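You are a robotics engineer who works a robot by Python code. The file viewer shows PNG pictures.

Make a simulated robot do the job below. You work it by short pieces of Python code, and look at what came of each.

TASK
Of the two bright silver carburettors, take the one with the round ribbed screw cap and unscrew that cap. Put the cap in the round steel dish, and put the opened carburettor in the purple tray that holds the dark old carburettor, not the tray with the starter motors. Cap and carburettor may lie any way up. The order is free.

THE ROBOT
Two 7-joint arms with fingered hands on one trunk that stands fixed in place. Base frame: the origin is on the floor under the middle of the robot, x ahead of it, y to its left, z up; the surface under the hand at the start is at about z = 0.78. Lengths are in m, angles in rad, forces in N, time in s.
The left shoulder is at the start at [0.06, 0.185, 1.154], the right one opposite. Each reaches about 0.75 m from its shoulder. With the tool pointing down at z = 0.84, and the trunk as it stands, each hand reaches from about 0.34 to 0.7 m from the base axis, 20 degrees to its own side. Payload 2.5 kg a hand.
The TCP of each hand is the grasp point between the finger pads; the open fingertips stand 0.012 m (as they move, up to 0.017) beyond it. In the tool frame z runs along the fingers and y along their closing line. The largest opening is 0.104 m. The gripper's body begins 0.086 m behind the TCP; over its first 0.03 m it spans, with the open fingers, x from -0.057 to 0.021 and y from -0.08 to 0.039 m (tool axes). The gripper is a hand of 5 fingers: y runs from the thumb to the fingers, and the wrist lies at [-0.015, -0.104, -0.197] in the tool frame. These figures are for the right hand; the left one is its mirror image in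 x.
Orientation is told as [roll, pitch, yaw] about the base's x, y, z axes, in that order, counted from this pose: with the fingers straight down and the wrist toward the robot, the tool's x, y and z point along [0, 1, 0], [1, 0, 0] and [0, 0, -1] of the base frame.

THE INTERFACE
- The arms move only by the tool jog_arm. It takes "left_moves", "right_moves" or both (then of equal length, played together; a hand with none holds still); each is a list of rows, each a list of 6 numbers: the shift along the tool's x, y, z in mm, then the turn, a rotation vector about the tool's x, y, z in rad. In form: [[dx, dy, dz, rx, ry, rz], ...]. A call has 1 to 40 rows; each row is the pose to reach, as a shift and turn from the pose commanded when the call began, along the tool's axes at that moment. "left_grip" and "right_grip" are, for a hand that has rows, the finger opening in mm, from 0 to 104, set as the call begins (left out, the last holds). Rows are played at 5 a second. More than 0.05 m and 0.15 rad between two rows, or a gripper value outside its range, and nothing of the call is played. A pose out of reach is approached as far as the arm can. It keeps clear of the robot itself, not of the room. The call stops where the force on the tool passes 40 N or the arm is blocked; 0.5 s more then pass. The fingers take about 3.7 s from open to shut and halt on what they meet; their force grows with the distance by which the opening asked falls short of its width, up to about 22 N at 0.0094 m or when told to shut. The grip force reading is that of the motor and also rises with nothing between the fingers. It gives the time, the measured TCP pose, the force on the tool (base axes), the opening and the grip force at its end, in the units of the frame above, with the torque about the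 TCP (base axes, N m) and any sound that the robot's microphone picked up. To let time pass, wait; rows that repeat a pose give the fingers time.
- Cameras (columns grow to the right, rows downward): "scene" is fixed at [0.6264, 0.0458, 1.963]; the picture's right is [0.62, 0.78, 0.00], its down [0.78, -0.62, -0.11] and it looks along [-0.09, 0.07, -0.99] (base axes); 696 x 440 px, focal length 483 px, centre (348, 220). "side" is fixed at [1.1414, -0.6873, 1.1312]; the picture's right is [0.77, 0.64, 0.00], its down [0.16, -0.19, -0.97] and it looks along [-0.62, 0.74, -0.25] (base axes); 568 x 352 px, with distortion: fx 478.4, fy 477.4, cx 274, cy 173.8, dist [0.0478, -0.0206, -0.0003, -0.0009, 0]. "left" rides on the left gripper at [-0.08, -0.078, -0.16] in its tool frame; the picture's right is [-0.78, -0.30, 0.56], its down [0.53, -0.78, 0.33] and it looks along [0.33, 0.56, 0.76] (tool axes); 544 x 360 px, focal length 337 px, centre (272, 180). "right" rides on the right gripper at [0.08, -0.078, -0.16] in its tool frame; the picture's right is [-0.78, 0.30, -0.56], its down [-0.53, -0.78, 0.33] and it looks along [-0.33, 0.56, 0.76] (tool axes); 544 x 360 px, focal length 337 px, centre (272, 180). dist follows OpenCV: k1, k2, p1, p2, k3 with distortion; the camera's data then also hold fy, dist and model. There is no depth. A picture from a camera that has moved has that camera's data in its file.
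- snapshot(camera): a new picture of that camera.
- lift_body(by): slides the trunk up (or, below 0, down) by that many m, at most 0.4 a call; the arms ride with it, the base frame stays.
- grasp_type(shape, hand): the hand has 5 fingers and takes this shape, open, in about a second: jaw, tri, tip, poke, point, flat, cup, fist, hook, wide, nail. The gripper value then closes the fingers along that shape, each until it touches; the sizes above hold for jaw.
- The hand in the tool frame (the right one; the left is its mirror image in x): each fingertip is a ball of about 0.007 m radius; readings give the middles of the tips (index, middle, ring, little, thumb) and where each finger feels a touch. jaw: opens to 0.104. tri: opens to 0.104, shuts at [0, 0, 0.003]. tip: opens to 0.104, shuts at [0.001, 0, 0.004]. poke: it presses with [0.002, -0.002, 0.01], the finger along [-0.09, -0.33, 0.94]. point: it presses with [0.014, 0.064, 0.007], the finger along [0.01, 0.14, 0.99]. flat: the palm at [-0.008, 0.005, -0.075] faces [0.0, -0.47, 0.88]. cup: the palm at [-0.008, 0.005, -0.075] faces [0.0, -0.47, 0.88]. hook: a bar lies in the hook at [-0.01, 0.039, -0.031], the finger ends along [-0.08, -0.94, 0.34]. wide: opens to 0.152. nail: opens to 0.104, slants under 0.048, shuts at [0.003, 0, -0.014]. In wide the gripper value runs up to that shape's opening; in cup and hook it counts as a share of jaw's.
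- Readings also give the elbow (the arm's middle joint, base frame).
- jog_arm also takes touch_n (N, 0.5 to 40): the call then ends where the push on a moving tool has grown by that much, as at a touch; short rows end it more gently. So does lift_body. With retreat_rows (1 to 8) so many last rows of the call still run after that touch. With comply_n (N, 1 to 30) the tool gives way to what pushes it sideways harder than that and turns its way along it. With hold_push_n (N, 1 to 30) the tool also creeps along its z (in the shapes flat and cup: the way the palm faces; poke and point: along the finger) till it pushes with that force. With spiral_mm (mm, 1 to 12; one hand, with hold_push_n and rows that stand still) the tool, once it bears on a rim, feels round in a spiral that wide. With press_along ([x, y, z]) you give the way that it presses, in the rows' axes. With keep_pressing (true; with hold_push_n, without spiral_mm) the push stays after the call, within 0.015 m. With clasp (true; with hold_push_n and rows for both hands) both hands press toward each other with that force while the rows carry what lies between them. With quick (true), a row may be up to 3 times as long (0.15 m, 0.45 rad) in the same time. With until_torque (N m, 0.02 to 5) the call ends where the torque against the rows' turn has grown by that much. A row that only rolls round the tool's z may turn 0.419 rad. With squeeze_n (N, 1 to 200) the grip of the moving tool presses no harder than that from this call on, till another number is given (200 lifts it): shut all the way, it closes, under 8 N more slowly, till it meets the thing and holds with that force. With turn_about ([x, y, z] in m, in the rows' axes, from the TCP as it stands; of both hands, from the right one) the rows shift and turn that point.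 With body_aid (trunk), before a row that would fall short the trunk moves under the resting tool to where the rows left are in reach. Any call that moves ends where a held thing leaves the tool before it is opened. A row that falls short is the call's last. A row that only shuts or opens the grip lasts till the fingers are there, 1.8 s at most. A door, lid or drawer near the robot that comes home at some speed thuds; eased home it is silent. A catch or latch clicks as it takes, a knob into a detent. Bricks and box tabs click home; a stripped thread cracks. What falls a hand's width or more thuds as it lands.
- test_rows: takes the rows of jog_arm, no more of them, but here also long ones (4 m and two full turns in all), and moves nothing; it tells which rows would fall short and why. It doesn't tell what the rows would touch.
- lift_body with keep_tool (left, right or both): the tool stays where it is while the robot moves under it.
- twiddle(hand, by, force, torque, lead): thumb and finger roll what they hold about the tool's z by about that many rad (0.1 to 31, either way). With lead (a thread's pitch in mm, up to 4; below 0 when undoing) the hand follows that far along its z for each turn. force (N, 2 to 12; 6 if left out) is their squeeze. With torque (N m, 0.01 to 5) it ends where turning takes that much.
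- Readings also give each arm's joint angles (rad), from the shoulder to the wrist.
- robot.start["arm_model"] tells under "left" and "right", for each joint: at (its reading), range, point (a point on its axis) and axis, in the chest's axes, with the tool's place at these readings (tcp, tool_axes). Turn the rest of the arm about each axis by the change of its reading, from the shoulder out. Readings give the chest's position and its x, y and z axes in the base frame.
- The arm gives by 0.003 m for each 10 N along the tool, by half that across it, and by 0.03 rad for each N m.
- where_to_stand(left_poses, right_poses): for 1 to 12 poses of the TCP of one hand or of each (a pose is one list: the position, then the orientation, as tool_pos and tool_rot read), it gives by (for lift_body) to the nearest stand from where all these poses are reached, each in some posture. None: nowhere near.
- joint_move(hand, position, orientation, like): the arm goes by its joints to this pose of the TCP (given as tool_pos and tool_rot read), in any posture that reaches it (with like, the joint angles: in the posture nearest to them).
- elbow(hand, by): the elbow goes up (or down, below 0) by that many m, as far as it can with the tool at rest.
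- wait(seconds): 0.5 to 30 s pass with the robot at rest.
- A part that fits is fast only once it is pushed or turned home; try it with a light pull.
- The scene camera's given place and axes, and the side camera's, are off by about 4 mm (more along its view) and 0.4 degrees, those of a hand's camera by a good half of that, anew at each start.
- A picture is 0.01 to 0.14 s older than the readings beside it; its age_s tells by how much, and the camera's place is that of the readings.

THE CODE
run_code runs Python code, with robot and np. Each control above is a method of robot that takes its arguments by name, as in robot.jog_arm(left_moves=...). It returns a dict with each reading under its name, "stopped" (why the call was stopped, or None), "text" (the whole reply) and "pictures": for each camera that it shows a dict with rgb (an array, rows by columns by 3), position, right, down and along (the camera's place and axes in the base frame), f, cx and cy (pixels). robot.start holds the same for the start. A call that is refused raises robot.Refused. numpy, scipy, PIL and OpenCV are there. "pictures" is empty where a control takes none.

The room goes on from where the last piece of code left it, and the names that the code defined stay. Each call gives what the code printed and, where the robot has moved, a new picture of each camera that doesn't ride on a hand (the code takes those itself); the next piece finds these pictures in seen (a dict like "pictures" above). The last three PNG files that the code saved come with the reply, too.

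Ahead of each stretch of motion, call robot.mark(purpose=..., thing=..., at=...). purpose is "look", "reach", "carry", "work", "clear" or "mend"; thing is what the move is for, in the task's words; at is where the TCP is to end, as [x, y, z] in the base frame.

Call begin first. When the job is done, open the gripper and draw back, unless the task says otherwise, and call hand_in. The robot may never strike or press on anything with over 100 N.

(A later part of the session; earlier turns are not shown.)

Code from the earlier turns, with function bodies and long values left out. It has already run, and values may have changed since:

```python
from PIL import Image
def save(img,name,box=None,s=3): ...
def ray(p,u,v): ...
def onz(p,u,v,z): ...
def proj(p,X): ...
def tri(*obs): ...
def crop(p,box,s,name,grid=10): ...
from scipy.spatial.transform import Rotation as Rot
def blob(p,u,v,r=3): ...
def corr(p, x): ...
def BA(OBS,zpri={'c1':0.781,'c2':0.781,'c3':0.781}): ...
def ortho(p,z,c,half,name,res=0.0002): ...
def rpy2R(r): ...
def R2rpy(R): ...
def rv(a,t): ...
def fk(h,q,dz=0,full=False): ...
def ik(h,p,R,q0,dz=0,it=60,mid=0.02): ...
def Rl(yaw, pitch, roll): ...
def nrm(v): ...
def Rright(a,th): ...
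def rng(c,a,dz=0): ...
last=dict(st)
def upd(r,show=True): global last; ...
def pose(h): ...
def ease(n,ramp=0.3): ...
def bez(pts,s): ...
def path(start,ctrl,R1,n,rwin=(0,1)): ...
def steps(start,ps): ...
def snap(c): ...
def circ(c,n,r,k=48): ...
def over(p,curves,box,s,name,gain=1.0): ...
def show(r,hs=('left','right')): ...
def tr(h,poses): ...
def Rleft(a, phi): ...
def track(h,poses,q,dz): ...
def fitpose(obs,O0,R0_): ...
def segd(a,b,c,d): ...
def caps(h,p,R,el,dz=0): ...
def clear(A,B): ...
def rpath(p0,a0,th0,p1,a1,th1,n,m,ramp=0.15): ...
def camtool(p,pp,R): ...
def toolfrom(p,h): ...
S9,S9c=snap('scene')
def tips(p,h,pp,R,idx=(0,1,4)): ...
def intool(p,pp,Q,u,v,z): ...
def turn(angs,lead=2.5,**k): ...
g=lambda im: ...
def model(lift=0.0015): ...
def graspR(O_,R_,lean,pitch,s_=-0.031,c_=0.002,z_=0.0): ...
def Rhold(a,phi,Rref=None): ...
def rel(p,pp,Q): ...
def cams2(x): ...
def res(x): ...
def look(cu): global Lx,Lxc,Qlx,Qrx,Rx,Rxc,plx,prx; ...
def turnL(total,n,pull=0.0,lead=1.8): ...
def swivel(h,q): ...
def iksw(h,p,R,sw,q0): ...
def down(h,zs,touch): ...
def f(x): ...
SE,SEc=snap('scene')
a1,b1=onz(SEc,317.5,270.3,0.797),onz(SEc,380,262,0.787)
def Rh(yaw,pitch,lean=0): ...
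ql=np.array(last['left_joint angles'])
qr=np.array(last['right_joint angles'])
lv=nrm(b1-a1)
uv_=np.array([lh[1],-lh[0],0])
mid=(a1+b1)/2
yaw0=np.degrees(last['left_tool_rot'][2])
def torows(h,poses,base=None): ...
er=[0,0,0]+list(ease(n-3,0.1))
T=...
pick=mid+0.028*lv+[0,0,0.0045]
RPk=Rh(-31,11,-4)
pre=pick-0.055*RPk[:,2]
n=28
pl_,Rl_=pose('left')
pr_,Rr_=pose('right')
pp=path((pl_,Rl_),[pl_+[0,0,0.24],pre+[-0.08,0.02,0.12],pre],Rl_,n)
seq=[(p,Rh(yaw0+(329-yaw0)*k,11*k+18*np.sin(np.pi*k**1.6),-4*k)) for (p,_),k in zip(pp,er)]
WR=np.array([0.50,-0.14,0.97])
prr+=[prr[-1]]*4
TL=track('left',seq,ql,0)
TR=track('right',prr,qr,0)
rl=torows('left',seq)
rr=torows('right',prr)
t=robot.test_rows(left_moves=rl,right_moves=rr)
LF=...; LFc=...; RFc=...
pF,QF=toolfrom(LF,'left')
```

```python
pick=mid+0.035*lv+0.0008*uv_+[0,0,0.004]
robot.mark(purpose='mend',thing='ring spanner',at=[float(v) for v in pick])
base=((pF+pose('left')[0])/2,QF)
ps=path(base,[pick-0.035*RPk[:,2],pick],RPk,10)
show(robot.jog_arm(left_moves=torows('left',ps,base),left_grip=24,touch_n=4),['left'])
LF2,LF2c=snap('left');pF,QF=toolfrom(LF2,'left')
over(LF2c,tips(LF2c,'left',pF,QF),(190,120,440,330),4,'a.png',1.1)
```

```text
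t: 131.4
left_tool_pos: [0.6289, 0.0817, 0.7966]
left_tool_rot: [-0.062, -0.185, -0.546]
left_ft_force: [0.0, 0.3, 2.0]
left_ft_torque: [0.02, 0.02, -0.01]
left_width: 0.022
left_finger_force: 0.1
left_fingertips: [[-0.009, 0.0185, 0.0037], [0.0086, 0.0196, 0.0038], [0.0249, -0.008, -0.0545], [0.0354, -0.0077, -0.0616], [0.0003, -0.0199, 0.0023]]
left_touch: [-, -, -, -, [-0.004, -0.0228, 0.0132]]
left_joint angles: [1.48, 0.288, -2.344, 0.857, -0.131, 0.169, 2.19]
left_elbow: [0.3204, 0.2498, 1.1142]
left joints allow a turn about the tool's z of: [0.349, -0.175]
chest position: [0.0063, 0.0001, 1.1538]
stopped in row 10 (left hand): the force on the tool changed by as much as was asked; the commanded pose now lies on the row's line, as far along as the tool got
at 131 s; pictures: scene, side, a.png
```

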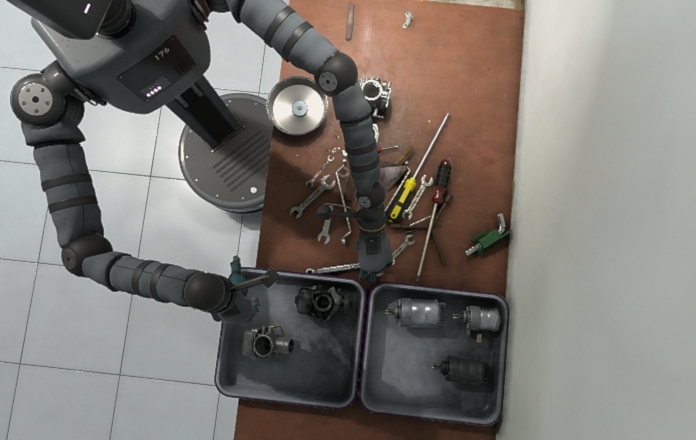

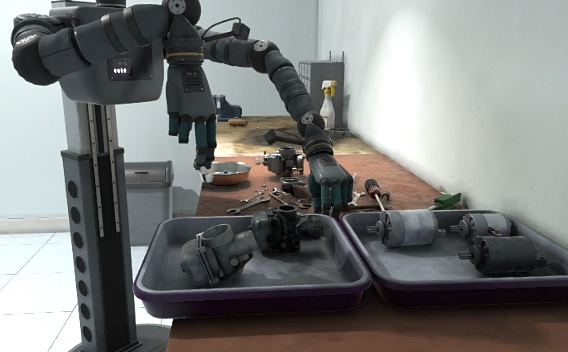

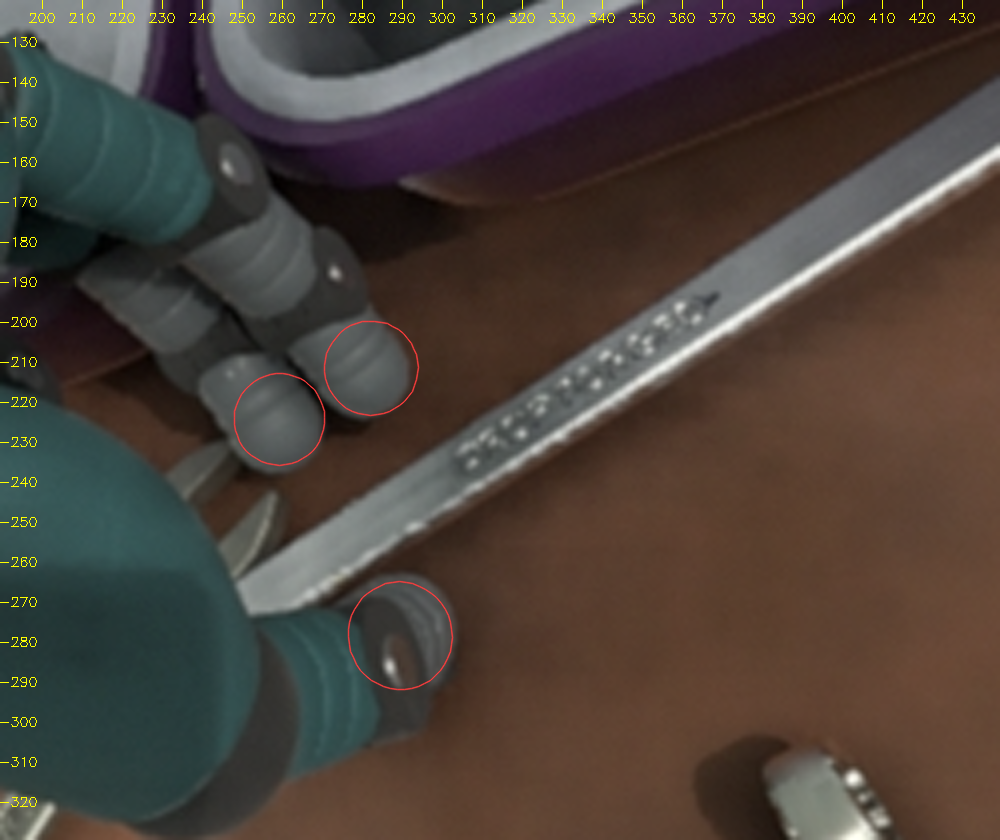

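```python
b0=pose('left');RPk=Rh(-31,5,-4)
ps=path(b0,[b0[0]+0.0005*uv_-[0,0,0.0021]],RPk,3)
t=tr('left',ps);print(t['text'][:200])
if t['text'].startswith('every'):
    show(robot.jog_arm(left_moves=torows('left',ps),left_grip=17),['left_tool','left_touch','left_ft_f'])
    show(robot.jog_arm(left_moves=[[0,0,0,0,0,0]],left_grip=0,squeeze_n=15),['left'])
LF2,LF2c=snap('left');pF,QF=toolfrom(LF2,'left')
over(LF2c,tips(LF2c,'left',pF,QF),(190,60,544,330),3,'a.png',1.1)
```

```text
every row is in reach
left fingertips at the last pose, as now bent (base frame): [[0.64, 0.062, 0.792], [0.649, 0.077, 0.791], [0.633, 0.111, 0.846], [0.637, 0.121, 0.851], [0.611, 0.09, 0.789]]
t: 133.0
left_tool_pos: [0.6281, 0.0804, 0.7934]
left_tool_rot: [-0.069, -0.091, -0.545]
left_ft_force: [0.2, 0.4, -0.4]
left joints allow a turn about the tool's z of: [0.175, 0.0]
chest position: [0.0066, -0.0001, 1.1538]
stopped in row 3 (left hand): the held thing left the tool; the commanded pose is now the measured one
t: 134.3
left_tool_pos: [0.6295, 0.0816, 0.7972]
left_tool_rot: [-0.07, -0.093, -0.542]
left_ft_force: [-0.4, -0.9, 5.5]
left_mean force: [0.24, -0.15, 1.68]
left_ft_torque: [-0.01, 0.02, -0.03]
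left_width: 0.0022
left_finger_force: 5.2
left_fingertips: [[-0.0086, 0.0065, 0.0039], [0.0083, 0.0068, 0.0042], [0.025, -0.0068, -0.0591], [0.0365, -0.0077, -0.0658], [0.0, -0.007, 0.0011]]
left_touch: [[-0.0091, 0.0018, 0.0076], [0.0059, 0.0024, 0.0099], -, -, [0.0015, -0.0068, 0.008]]
left_joint angles: [1.504, 0.192, -2.478, 0.733, -0.112, 0.302, 2.321]
left_elbow: [0.3279, 0.2251, 1.1224]
left joints allow a turn about the tool's z of: [0.175, 0.0]
chest position: [0.0054, -0.0009, 1.1536]
at 134 s; pictures: scene, side, a.png
```

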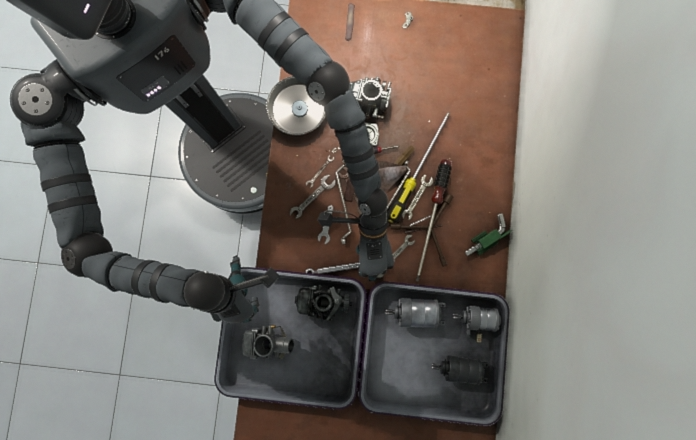

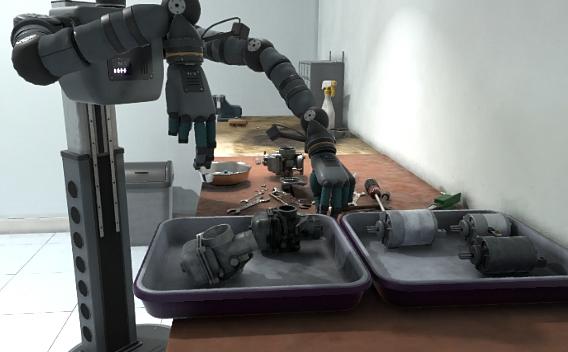

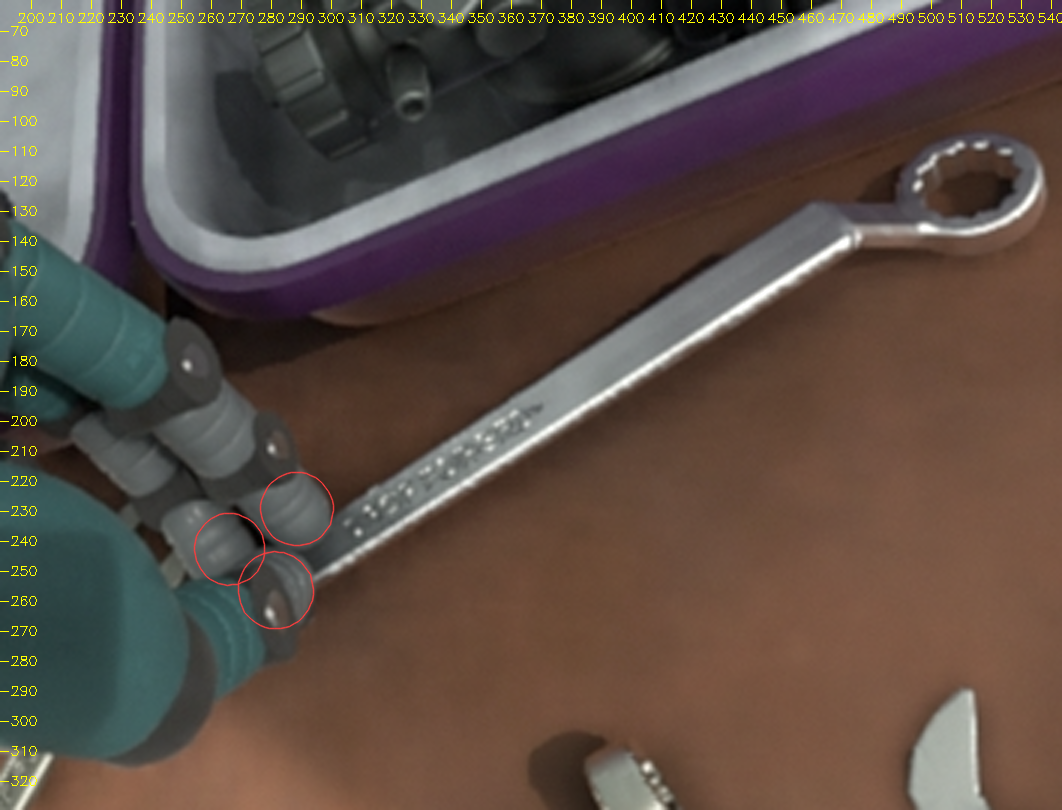

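```python
print('DIP',intool(LF2c,pF,QF,273,188,-0.016),'PIP',intool(LF2c,pF,QF,248,161,-0.017))
b0=pose('left')
tgt=b0[0]-0.030*uv_+[0,0,0.0005]
robot.mark(purpose='mend',thing='ring spanner',at=[float(v) for v in tgt])
ps=path(b0,[tgt],rv([0,0,1],np.radians(-2))@b0[1],8)
show(robot.jog_arm(left_moves=torows('left',ps)),['left'])
LF2,LF2c=snap('left');pF,QF=toolfrom(LF2,'left');RF,RFc=snap('right');SF,SFc=snap('scene')
over(LF2c,tips(LF2c,'left',pF,QF),(190,60,544,330),3,'a.png',1.1)
over(RF,[],(0,0,240,200),4,'b.png',1.1)
over(SF,[],(290,215,420,290),8,'c.png',1.3)
```

```text
DIP [-0.0175  0.0227 -0.016 ] PIP [-0.0088  0.0486 -0.017 ]
t: 136.4
left_tool_pos: [0.6024, 0.097, 0.7961]
left_tool_rot: [-0.071, -0.093, -0.572]
left_ft_force: [0.8, -1.1, 4.4]
left_ft_torque: [-0.01, -0.01, 0.02]
left_width: 0.0017
left_finger_force: 11.6
left_fingertips: [[-0.0085, 0.005, 0.0037], [0.0083, 0.0068, 0.0042], [0.0248, -0.0063, -0.0605], [0.0362, -0.0067, -0.0676], [-0.0008, -0.005, 0.0015]]
left_touch: [[-0.008, 0.003, 0.0072], [0.0051, 0.0032, 0.0107], -, -, [0.0011, -0.0046, 0.0084]]
left_joint angles: [1.564, 0.33, -2.423, 0.979, -0.272, 0.209, 2.367]
left_elbow: [0.3202, 0.2581, 1.1343]
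left joints allow a turn about the tool's z of: [0.349, 0.0]
chest position: [0.0057, -0.0007, 1.1534]
at 136 s; pictures: scene, side, a.png, b.png, c.png
```

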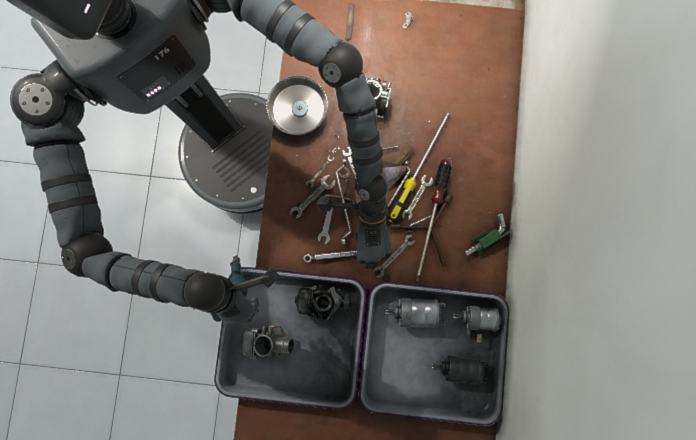

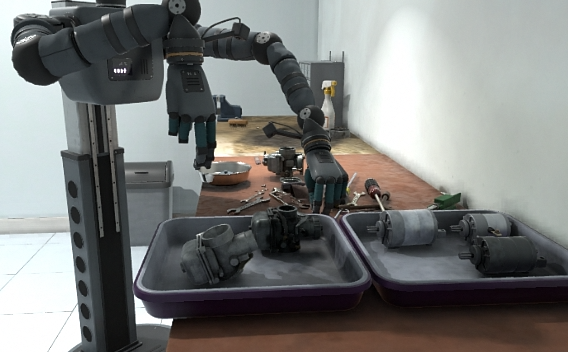

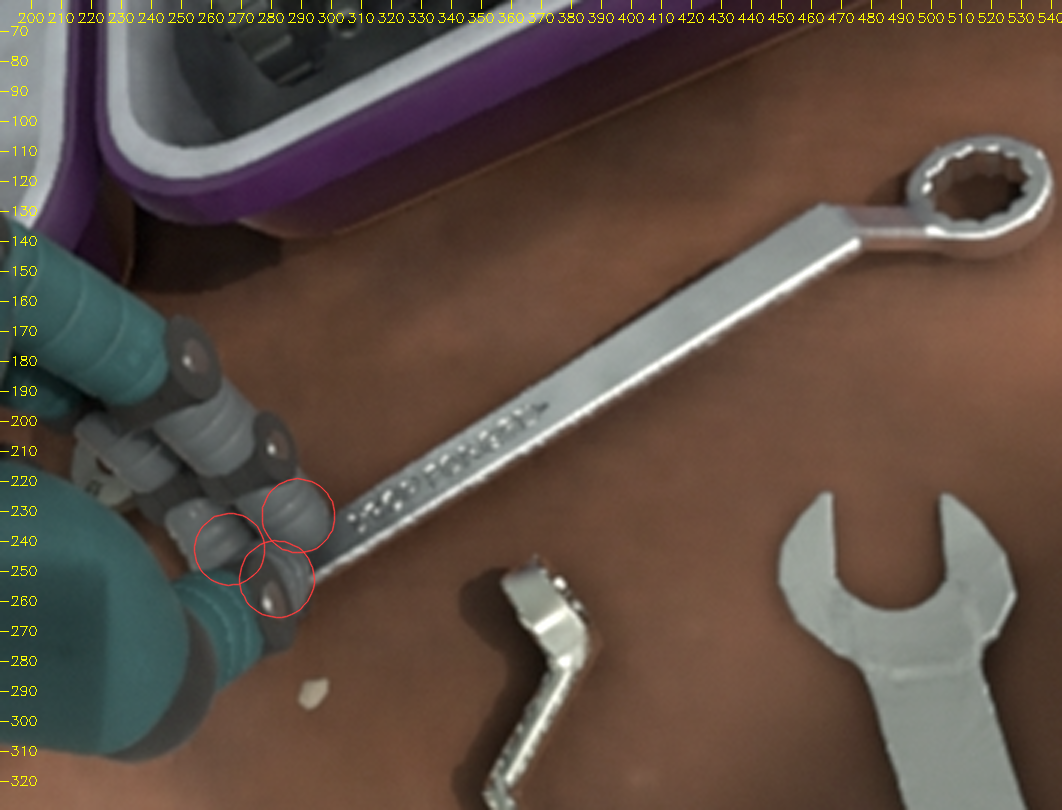

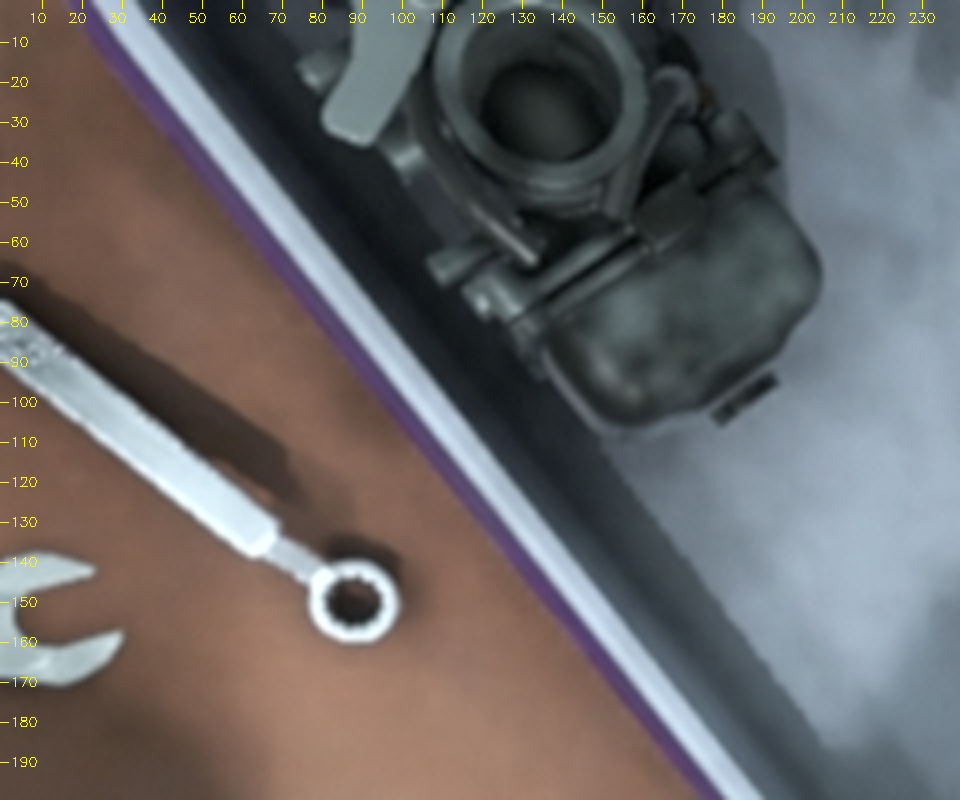

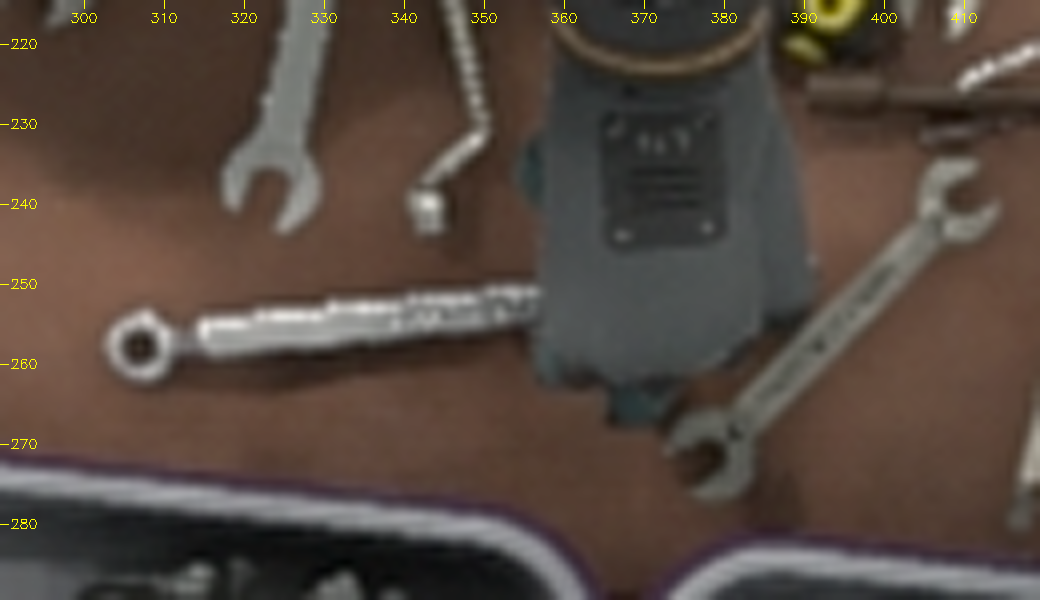

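```python
bA,e_=tri((SFc,315,256.6),(LF2c,470,133),(RFc,66.5,133.5));print('bendA',bA,e_,QF.T@(bA-pF))
bAl=onz(LF2c,470,133,bA[2]);print(QF.T@(bAl-pF))
print('small ring',onz(LF2c,364,252,0.79),onz(SFc,343.2,243,0.787))
cur=pF+QF@[0,-0.0005,0.0085]
lv2=nrm(cur-(bA+bAl)/2);print(lv2,np.linalg.norm(cur-bA))
lh=nrm([lv2[0],lv2[1],0]);uv_=np.array([lh[1],-lh[0],0])
top=cur-0.045*lv2;print('top',top)
yawS=-np.degrees(np.arctan2(lh[0],lh[1]))
RPk=Rh(yawS,2,-6.0);pick=top+0.0008*uv_;pick[2]=0.7942;pick[:2]-=0.0035*RPk[:2,2]
print(pick,yawS,'thumb nail',pick+RPk@[-0.003,-0.02,0.012])
robot.mark(purpose='mend',thing='ring spanner',at=[float(v) for v in pick])
base=((pF+pose('left')[0])/2-[0,0,0.0012],QF)
ps=[(base[0]+[0,0,z],QF) for z in(0.001,0.002)]
ps+=path(ps[-1],[base[0]+[0,0,0.012],pick+[0,0,0.018],pick],RPk,10)
show(robot.jog_arm(left_moves=torows('left',ps,base),left_grip=18),['left'])
LF2,LF2c=snap('left');pF,QF=toolfrom(LF2,'left');RF,RFc=snap('right')
print(pF,QF.T@(top-pF))
over(LF2c,tips(LF2c,'left',pF,QF),(190,120,480,340),4,'a.png',1.1)
over(RF,[],(0,0,240,200),4,'b.png',1.1)
```

```text
bendA [0.5416 0.     0.7995] [0.0018, 0.0012, 0.0015] [-0.1135 -0.0005  0.0049]
[-0.1127  0.0004  0.0049]
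small ring [0.5606 0.0729 0.79  ] [0.5562 0.0749 0.787 ]
[ 0.5431  0.8335 -0.1014] 0.11358518440954696
top [0.5792 0.0569 0.7926]
[0.58   0.0569 0.7942] -33.08548422363738 thumb nail [0.5613 0.064  0.7819]
t: 139.8
left_tool_pos: [0.5783, 0.0575, 0.792]
left_tool_rot: [-0.102, -0.038, -0.579]
left_ft_force: [-0.2, -0.9, -0.2]
left_ft_torque: [0.02, 0.02, 0.04]
left_width: 0.0192
left_finger_force: 0.2
left_fingertips: [[-0.0083, 0.016, 0.0041], [0.0083, 0.0155, 0.0035], [0.0253, -0.007, -0.0556], [0.0362, -0.0082, -0.0619], [0.0004, -0.0168, 0.0027]]
left_joint angles: [1.628, 0.229, -2.538, 1.07, -0.222, 0.161, 2.484]
left_elbow: [0.3262, 0.2329, 1.1513]
left joints allow a turn about the tool's z of: [0.524, 0.0]
chest position: [0.0051, -0.0002, 1.1543]
[0.5804 0.0572 0.7946] [-0.0007 -0.0008  0.0021]
at 140 s; pictures: scene, side, a.png, b.png
```

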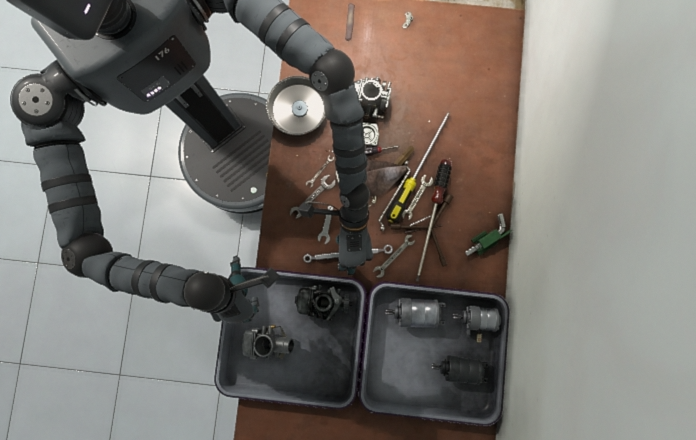

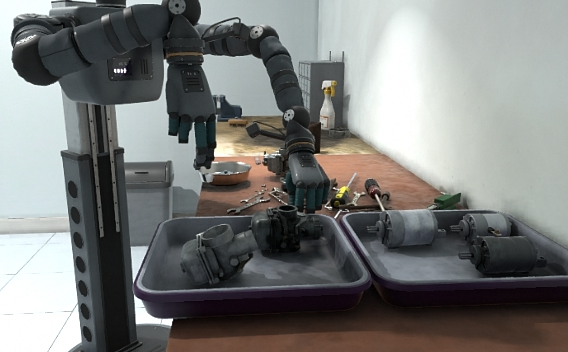

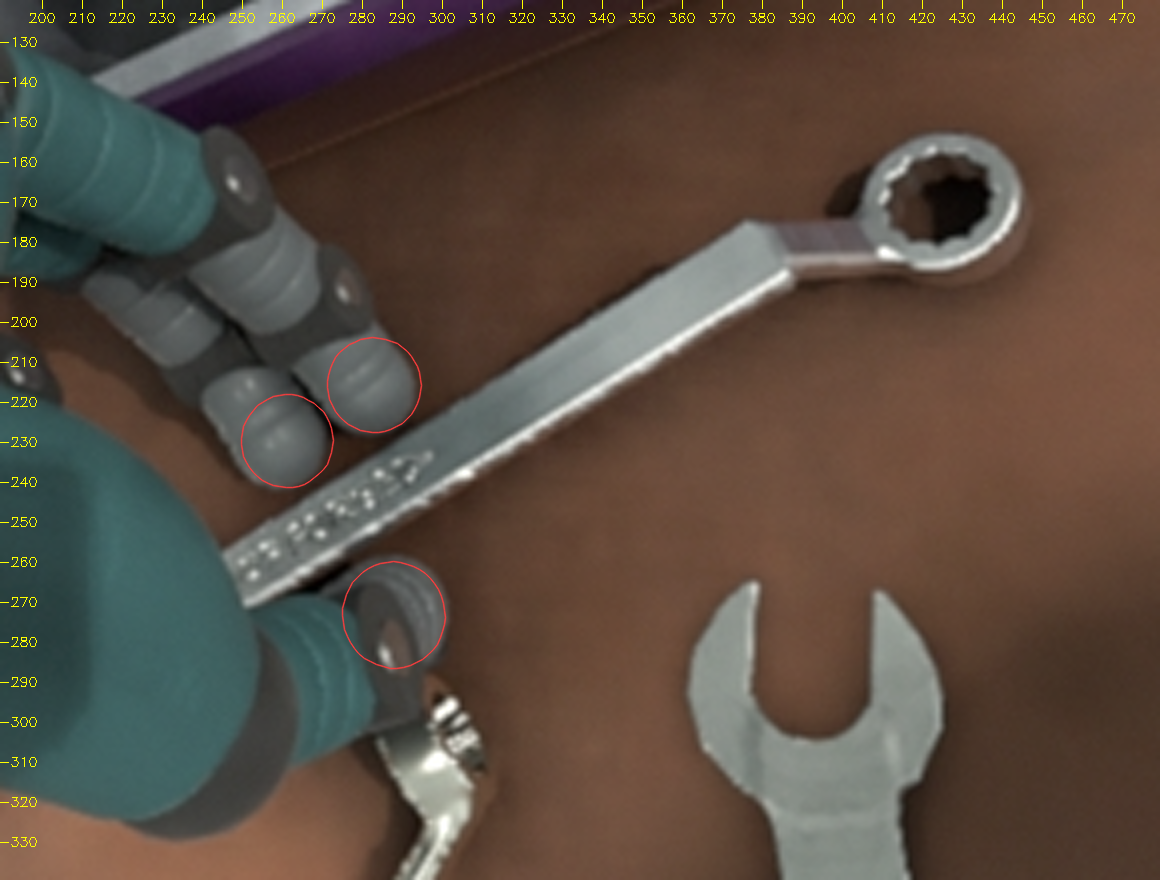

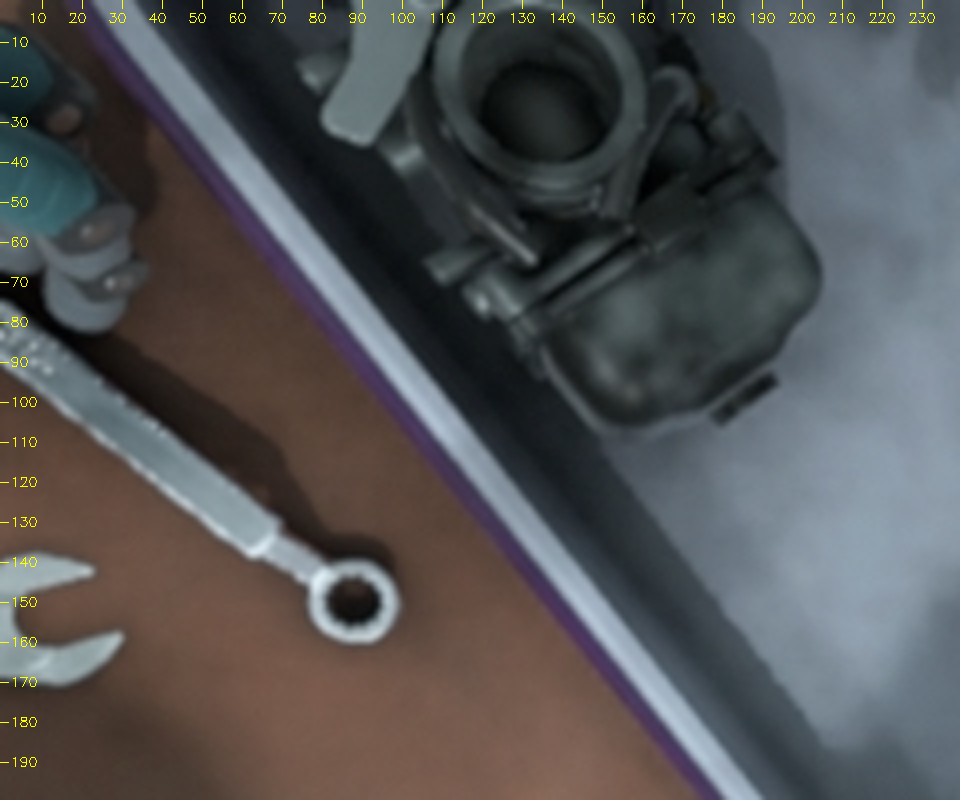

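```python
show(robot.jog_arm(left_moves=[[0,0,0,0,0,0]],left_grip=0,squeeze_n=15),['left'])
LF2,LF2c=snap('left');pF,QF=toolfrom(LF2,'left')
over(LF2c,tips(LF2c,'left',pF,QF),(190,120,480,340),4,'a.png',1.1)
ql=np.array(last['left_joint angles']);qr=np.array(last['right_joint angles'])
for yaw,pit,c in[(-25,55,(0.53,0.05,0.90)),(-30,50,(0.52,0.04,0.89)),(-30,58,(0.525,0.045,0.90))]:
    c=np.array(c);R=Rh(yaw,pit)
    pl=path(pose('left'),[pose('left')[0]+[0,0,0.07],c],R,16,(0.15,1))
    T2=track('left',pl,ql,0);print(yaw,pit);print(T2[::5].round(2))
    Rr2=R@rv([1,0,0],np.pi/2)@rv([0,1,0],np.radians(6));cr=c+R@[-0.05,0,0.0035]-0.005*Rr2[:,2]
    prr=path(pose('right'),[cr-0.04*Rr2[:,2]],Rr2,16)
    T3=track('right',prr+[(cr,Rr2)],qr,0);print(' recv',R2rpy(Rr2),T3[-2:].round(2),clear(caps('left',c,R,T2[-1][8:]),caps('right',cr,Rr2,T3[-1][8:])))
    print(robot.test_rows(left_moves=torows('left',pl+[pl[-1]]),right_moves=torows('right',prr+[(cr,Rr2)]))['text'].split('left fingertips')[0])
```

```text
t: 141.3
left_tool_pos: [0.5782, 0.0567, 0.7928]
left_tool_rot: [-0.102, -0.04, -0.579]
left_ft_force: [0.0, 1.1, -0.1]
left_mean force: [0.18, -0.21, 0.28]
left_ft_torque: [-0.01, 0.01, 0.01]
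left_width: 0.0031
left_finger_force: 0.1
left_fingertips: [[-0.0084, 0.004, 0.0031], [0.0096, 0.004, 0.0023], [0.0254, -0.0071, -0.0611], [0.036, -0.0066, -0.0665], [0.0006, -0.0031, -0.0004]]
left_joint angles: [1.628, 0.227, -2.538, 1.07, -0.222, 0.159, 2.485]
left_elbow: [0.3262, 0.2329, 1.1513]
left joints allow a turn about the tool's z of: [0.524, 0.0]
chest position: [0.0051, -0.0002, 1.1543]
-25 55
[[ 1.62  0.22 -2.54  1.04 -0.2   0.17  2.47  0.    0.33  0.23  1.15]
 [ 1.69  0.41 -2.42  1.39 -0.1  -0.16  2.21  0.    0.31  0.28  1.17]
 [ 1.1   0.78 -1.65  1.73 -0.51 -0.53  1.84  0.    0.24  0.36  1.06]
 [ 0.63  0.76 -1.24  1.8  -1.07 -0.61  1.97  0.    0.19  0.36  0.99]]
 recv [ 0.1047  0.6109 -0.4363] [[ 1.58  0.13 -1.6   0.82 -1.54  1.47 -1.96  0.    0.33 -0.2   1.16]
 [ 1.53  0.16 -1.64  0.96 -1.57  1.4  -1.85  0.    0.33 -0.21  1.14]] (np.float64(0.021), 'palm', 'thumb')
every row is in reach

-30 50
[[ 1.62  0.22 -2.54  1.04 -0.2   0.17  2.47  0.    0.33  0.23  1.15]
 [ 1.69  0.4  -2.43  1.37 -0.11 -0.11  2.22  0.    0.31  0.28  1.17]
 [ 1.17  0.78 -1.71  1.73 -0.4  -0.46  1.79  0.    0.25  0.36  1.07]
 [ 0.64  0.78 -1.23  1.82 -0.92 -0.48  1.85  0.    0.19  0.36  0.99]]
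 recv [ 0.1047  0.6981 -0.5236] [[ 1.54  0.2  -1.59  0.88 -1.5   1.48 -1.88  0.    0.33 -0.22  1.15]
 [ 1.49  0.23 -1.62  1.01 -1.53  1.41 -1.77  0.    0.33 -0.23  1.13]] (np.float64(0.021), 'palm', 'thumb')
every row is in reach

-30 58
[[ 1.62  0.22 -2.54  1.04 -0.2   0.17  2.47  0.    0.33  0.23  1.15]
 [ 1.66  0.44 -2.38  1.38 -0.13 -0.14  2.18  0.    0.31  0.29  1.16]
 [ 0.98  0.79 -1.52  1.71 -0.62 -0.42  1.85  0.    0.23  0.36  1.04]
 [ 0.47  0.72 -1.03  1.75 -1.39 -0.41  2.17  0.    0.17  0.35  0.97]]
 recv [ 0.1047  0.5585 -0.5236] [[ 1.61  0.23 -1.63  1.06 -1.58  1.44 -1.73  0.    0.33 -0.23  1.16]
 [ 1.55  0.23 -1.67  1.15 -1.62  1.38 -1.63  0.    0.33 -0.23  1.15]] (np.float64(0.021), 'palm', 'thumb')
every row is in reach
at 141 s; pictures: scene, side, a.png
```

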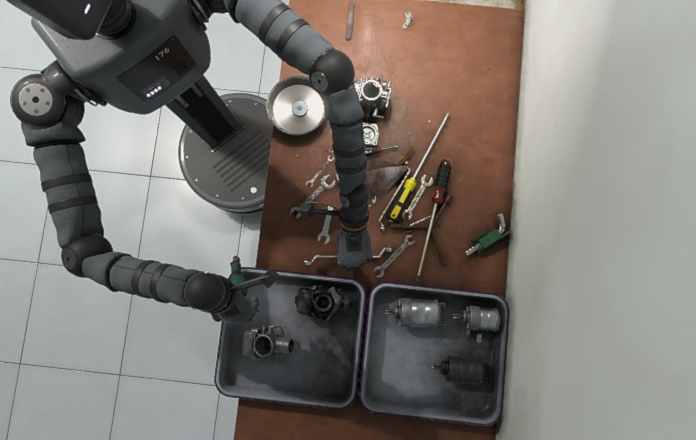

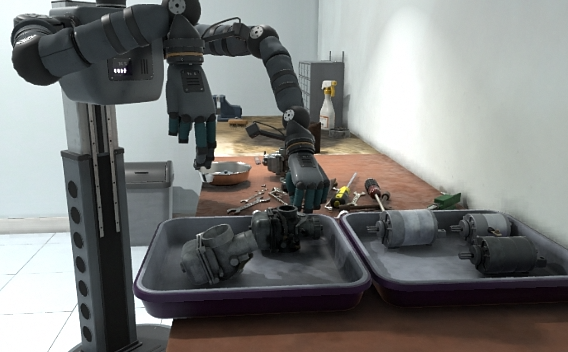

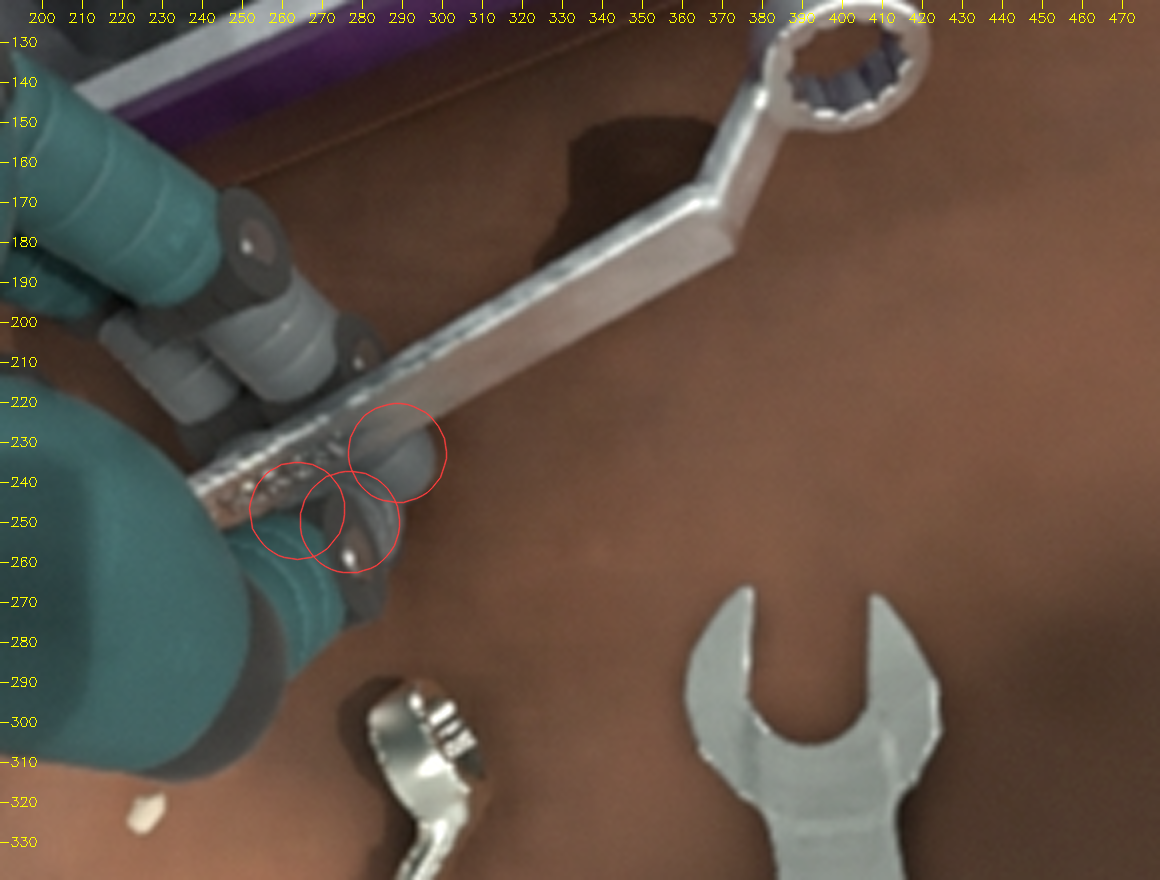

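```python
LG,LGc=snap('left');RG_,RGc=snap('right');SG,SGc=snap('scene');pF,QF=toolfrom(LG,'left')
over(LGc,tips(LGc,'left',pF,QF),(190,90,480,340),4,'a.png',1.1)
over(RG_,[],(0,0,240,200),4,'b.png',1.1)
b=(290,220,420,285)
i1=crop({'rgb':g(S9['rgb'])},b,8,'t.png');i2=crop({'rgb':g(SG['rgb'])},b,8,'t.png')
Image.fromarray(np.vstack([i1,i2])).save('c.png')
```

```text
at 141 s; pictures: b.png, t.png, c.png
```

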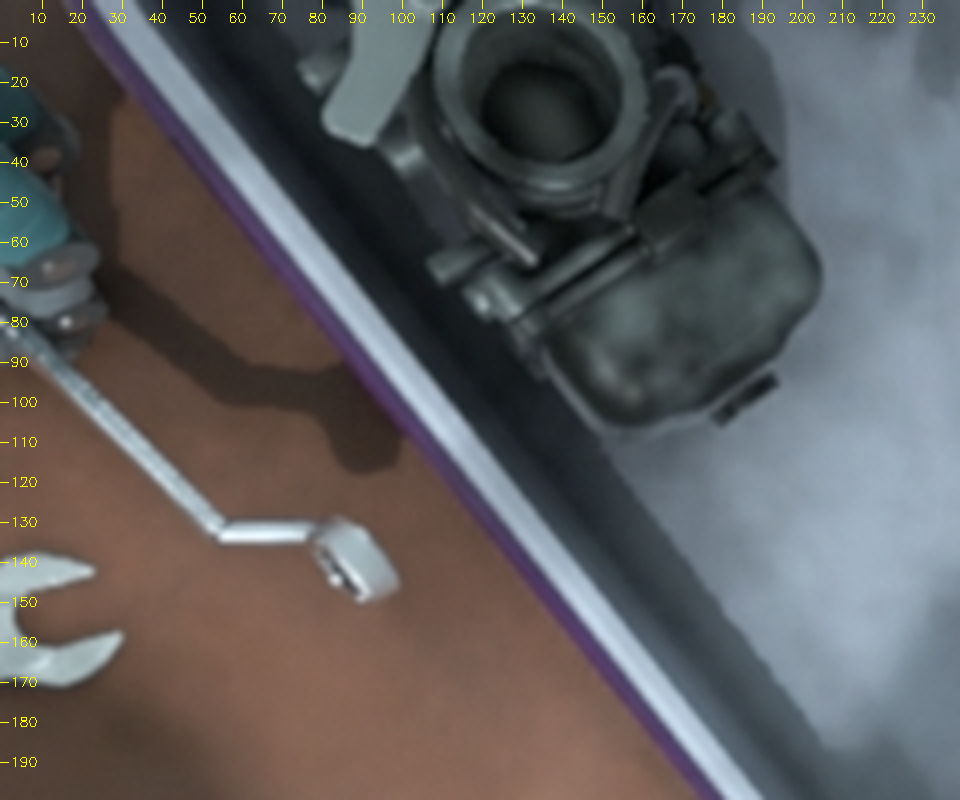

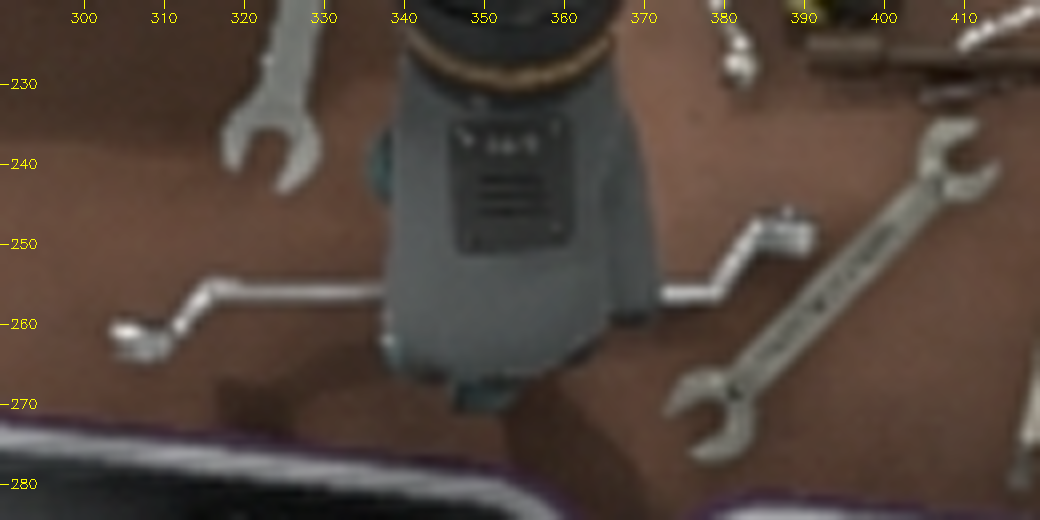

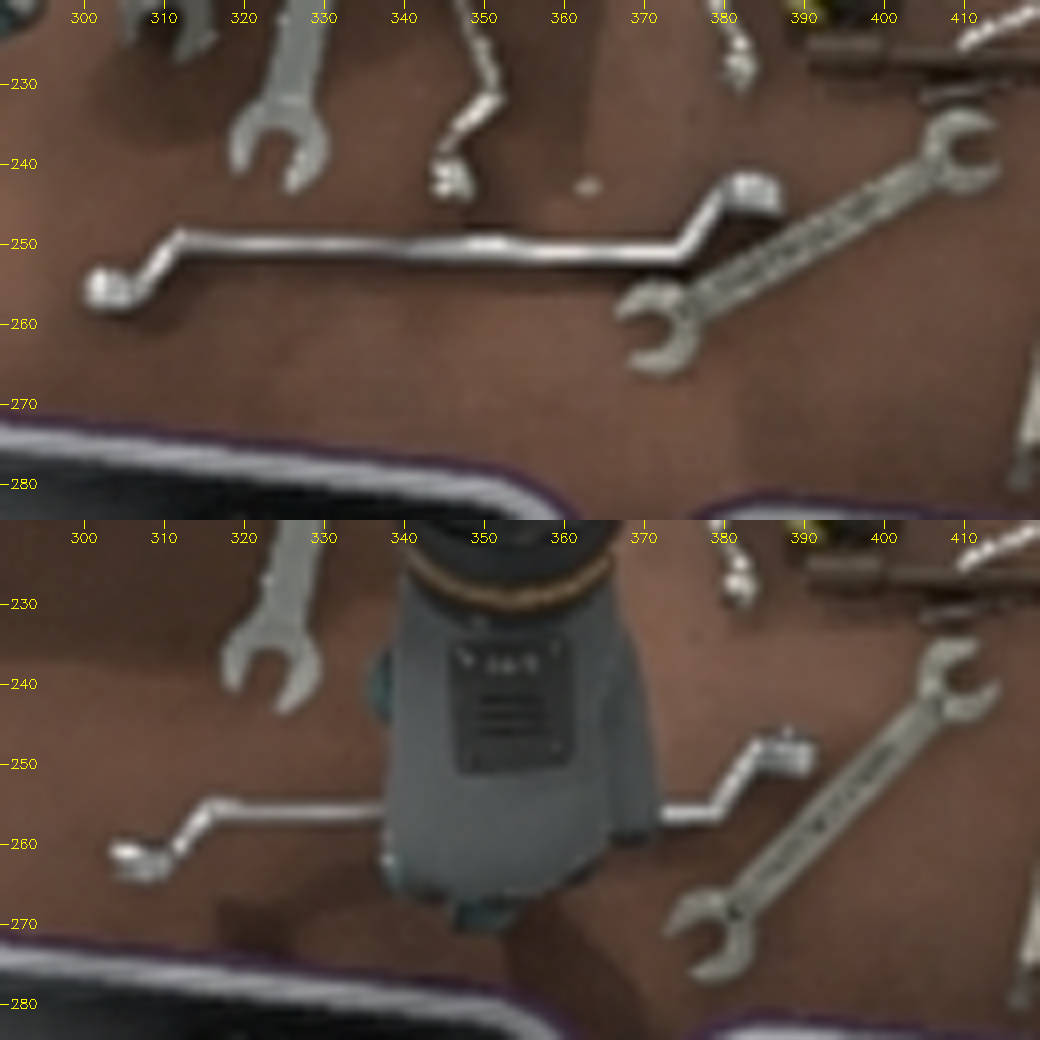

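```python
rA,e1=tri((SGc,307,262),(RGc,88.5,139.5));bA,e2=tri((SGc,315.5,255.7),(RGc,55,132.5),(LGc,368,174))
print(rA,e1,bA,e2,QF.T@(bA-pF),QF.T@(rA-pF))
over(LGc,tips(LGc,'left',pF,QF),(190,90,480,340),4,'a.png',1.1)
```

```text
[ 0.5395 -0.0213  0.8121] [0.0003, 0.0003] [0.5411 0.004  0.816 ] [0.0007, 0.0005, 0.0005] [-0.0659 -0.0014 -0.0168] [-0.0874  0.0109 -0.0101]
at 141 s; pictures: a.png
```

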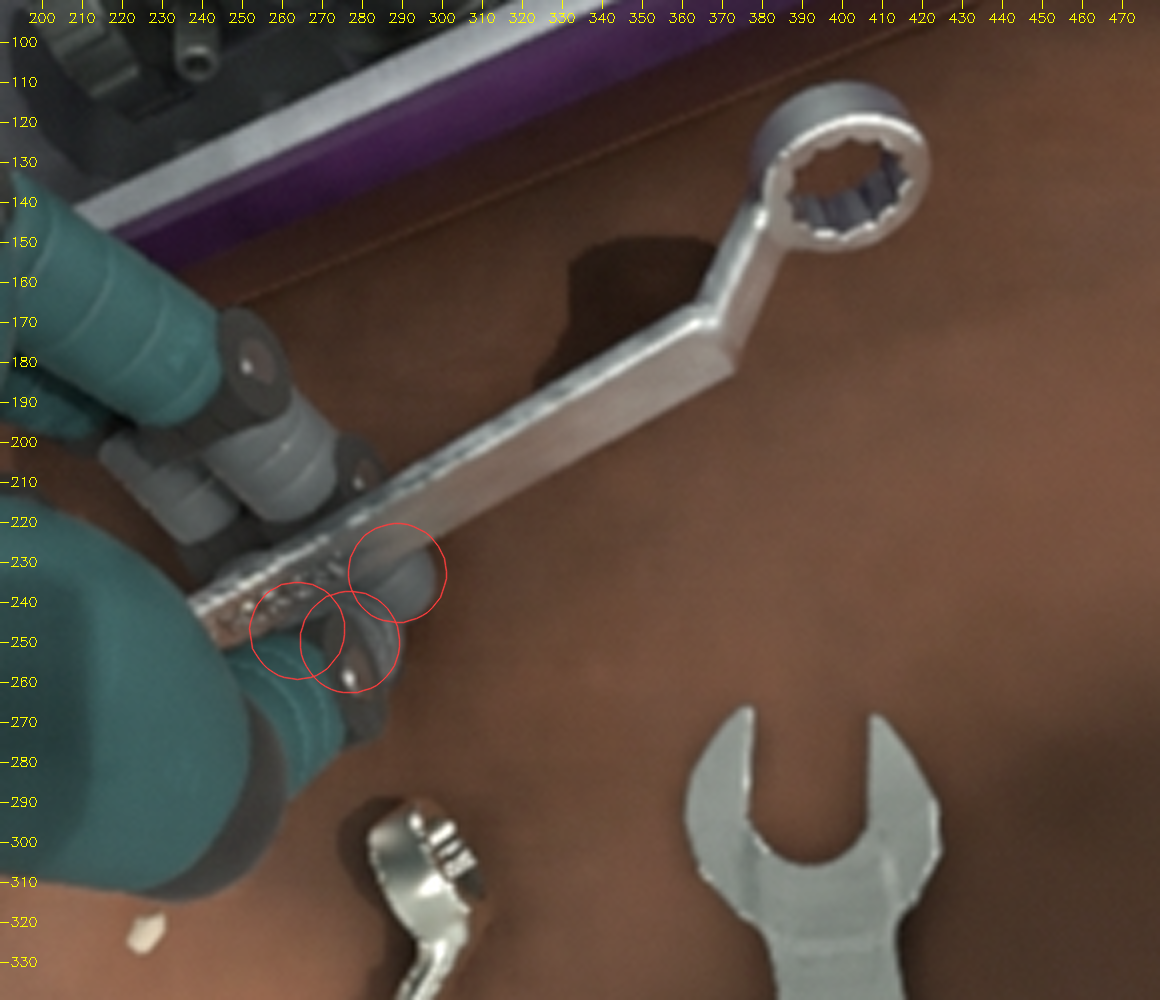

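```python
show(robot.jog_arm(left_moves=[[0,0,0,0,0,0]]*2,left_grip=7.5),['left'])
LG,LGc=snap('left');RG_,RGc=snap('right');SG,SGc=snap('scene');pF,QF=toolfrom(LG,'left')
over(LGc,tips(LGc,'left',pF,QF),(190,90,480,340),4,'a.png',1.1)
over(RG_,[],(0,0,240,200),4,'b.png',1.1)
over(SG,[],(290,220,420,285),8,'c.png',1.25)
```

```text
t: 142.6
left_tool_pos: [0.5783, 0.0568, 0.7929]
left_tool_rot: [-0.102, -0.04, -0.579]
left_ft_force: [-0.4, 0.1, -0.6]
left_mean force: [0.34, -0.04, -0.65]
left_ft_torque: [0.01, 0.01, 0.03]
left_width: 0.0085
left_finger_force: 0.0
left_fingertips: [[-0.0077, 0.0063, 0.0036], [0.0088, 0.006, 0.0014], [0.0251, -0.008, -0.0589], [0.0367, -0.0077, -0.0658], [-0.0002, -0.0054, 0.0003]]
left_touch: [-, [0.0073, 0.0023, -0.0017], -, -, [0.0005, 0.0, -0.0021]]
left_joint angles: [1.628, 0.227, -2.538, 1.07, -0.222, 0.159, 2.485]
left_elbow: [0.3262, 0.2329, 1.1513]
left joints allow a turn about the tool's z of: [0.524, 0.0]
chest position: [0.0052, -0.0002, 1.1543]
at 143 s; pictures: scene, side, a.png, b.png, c.png
```

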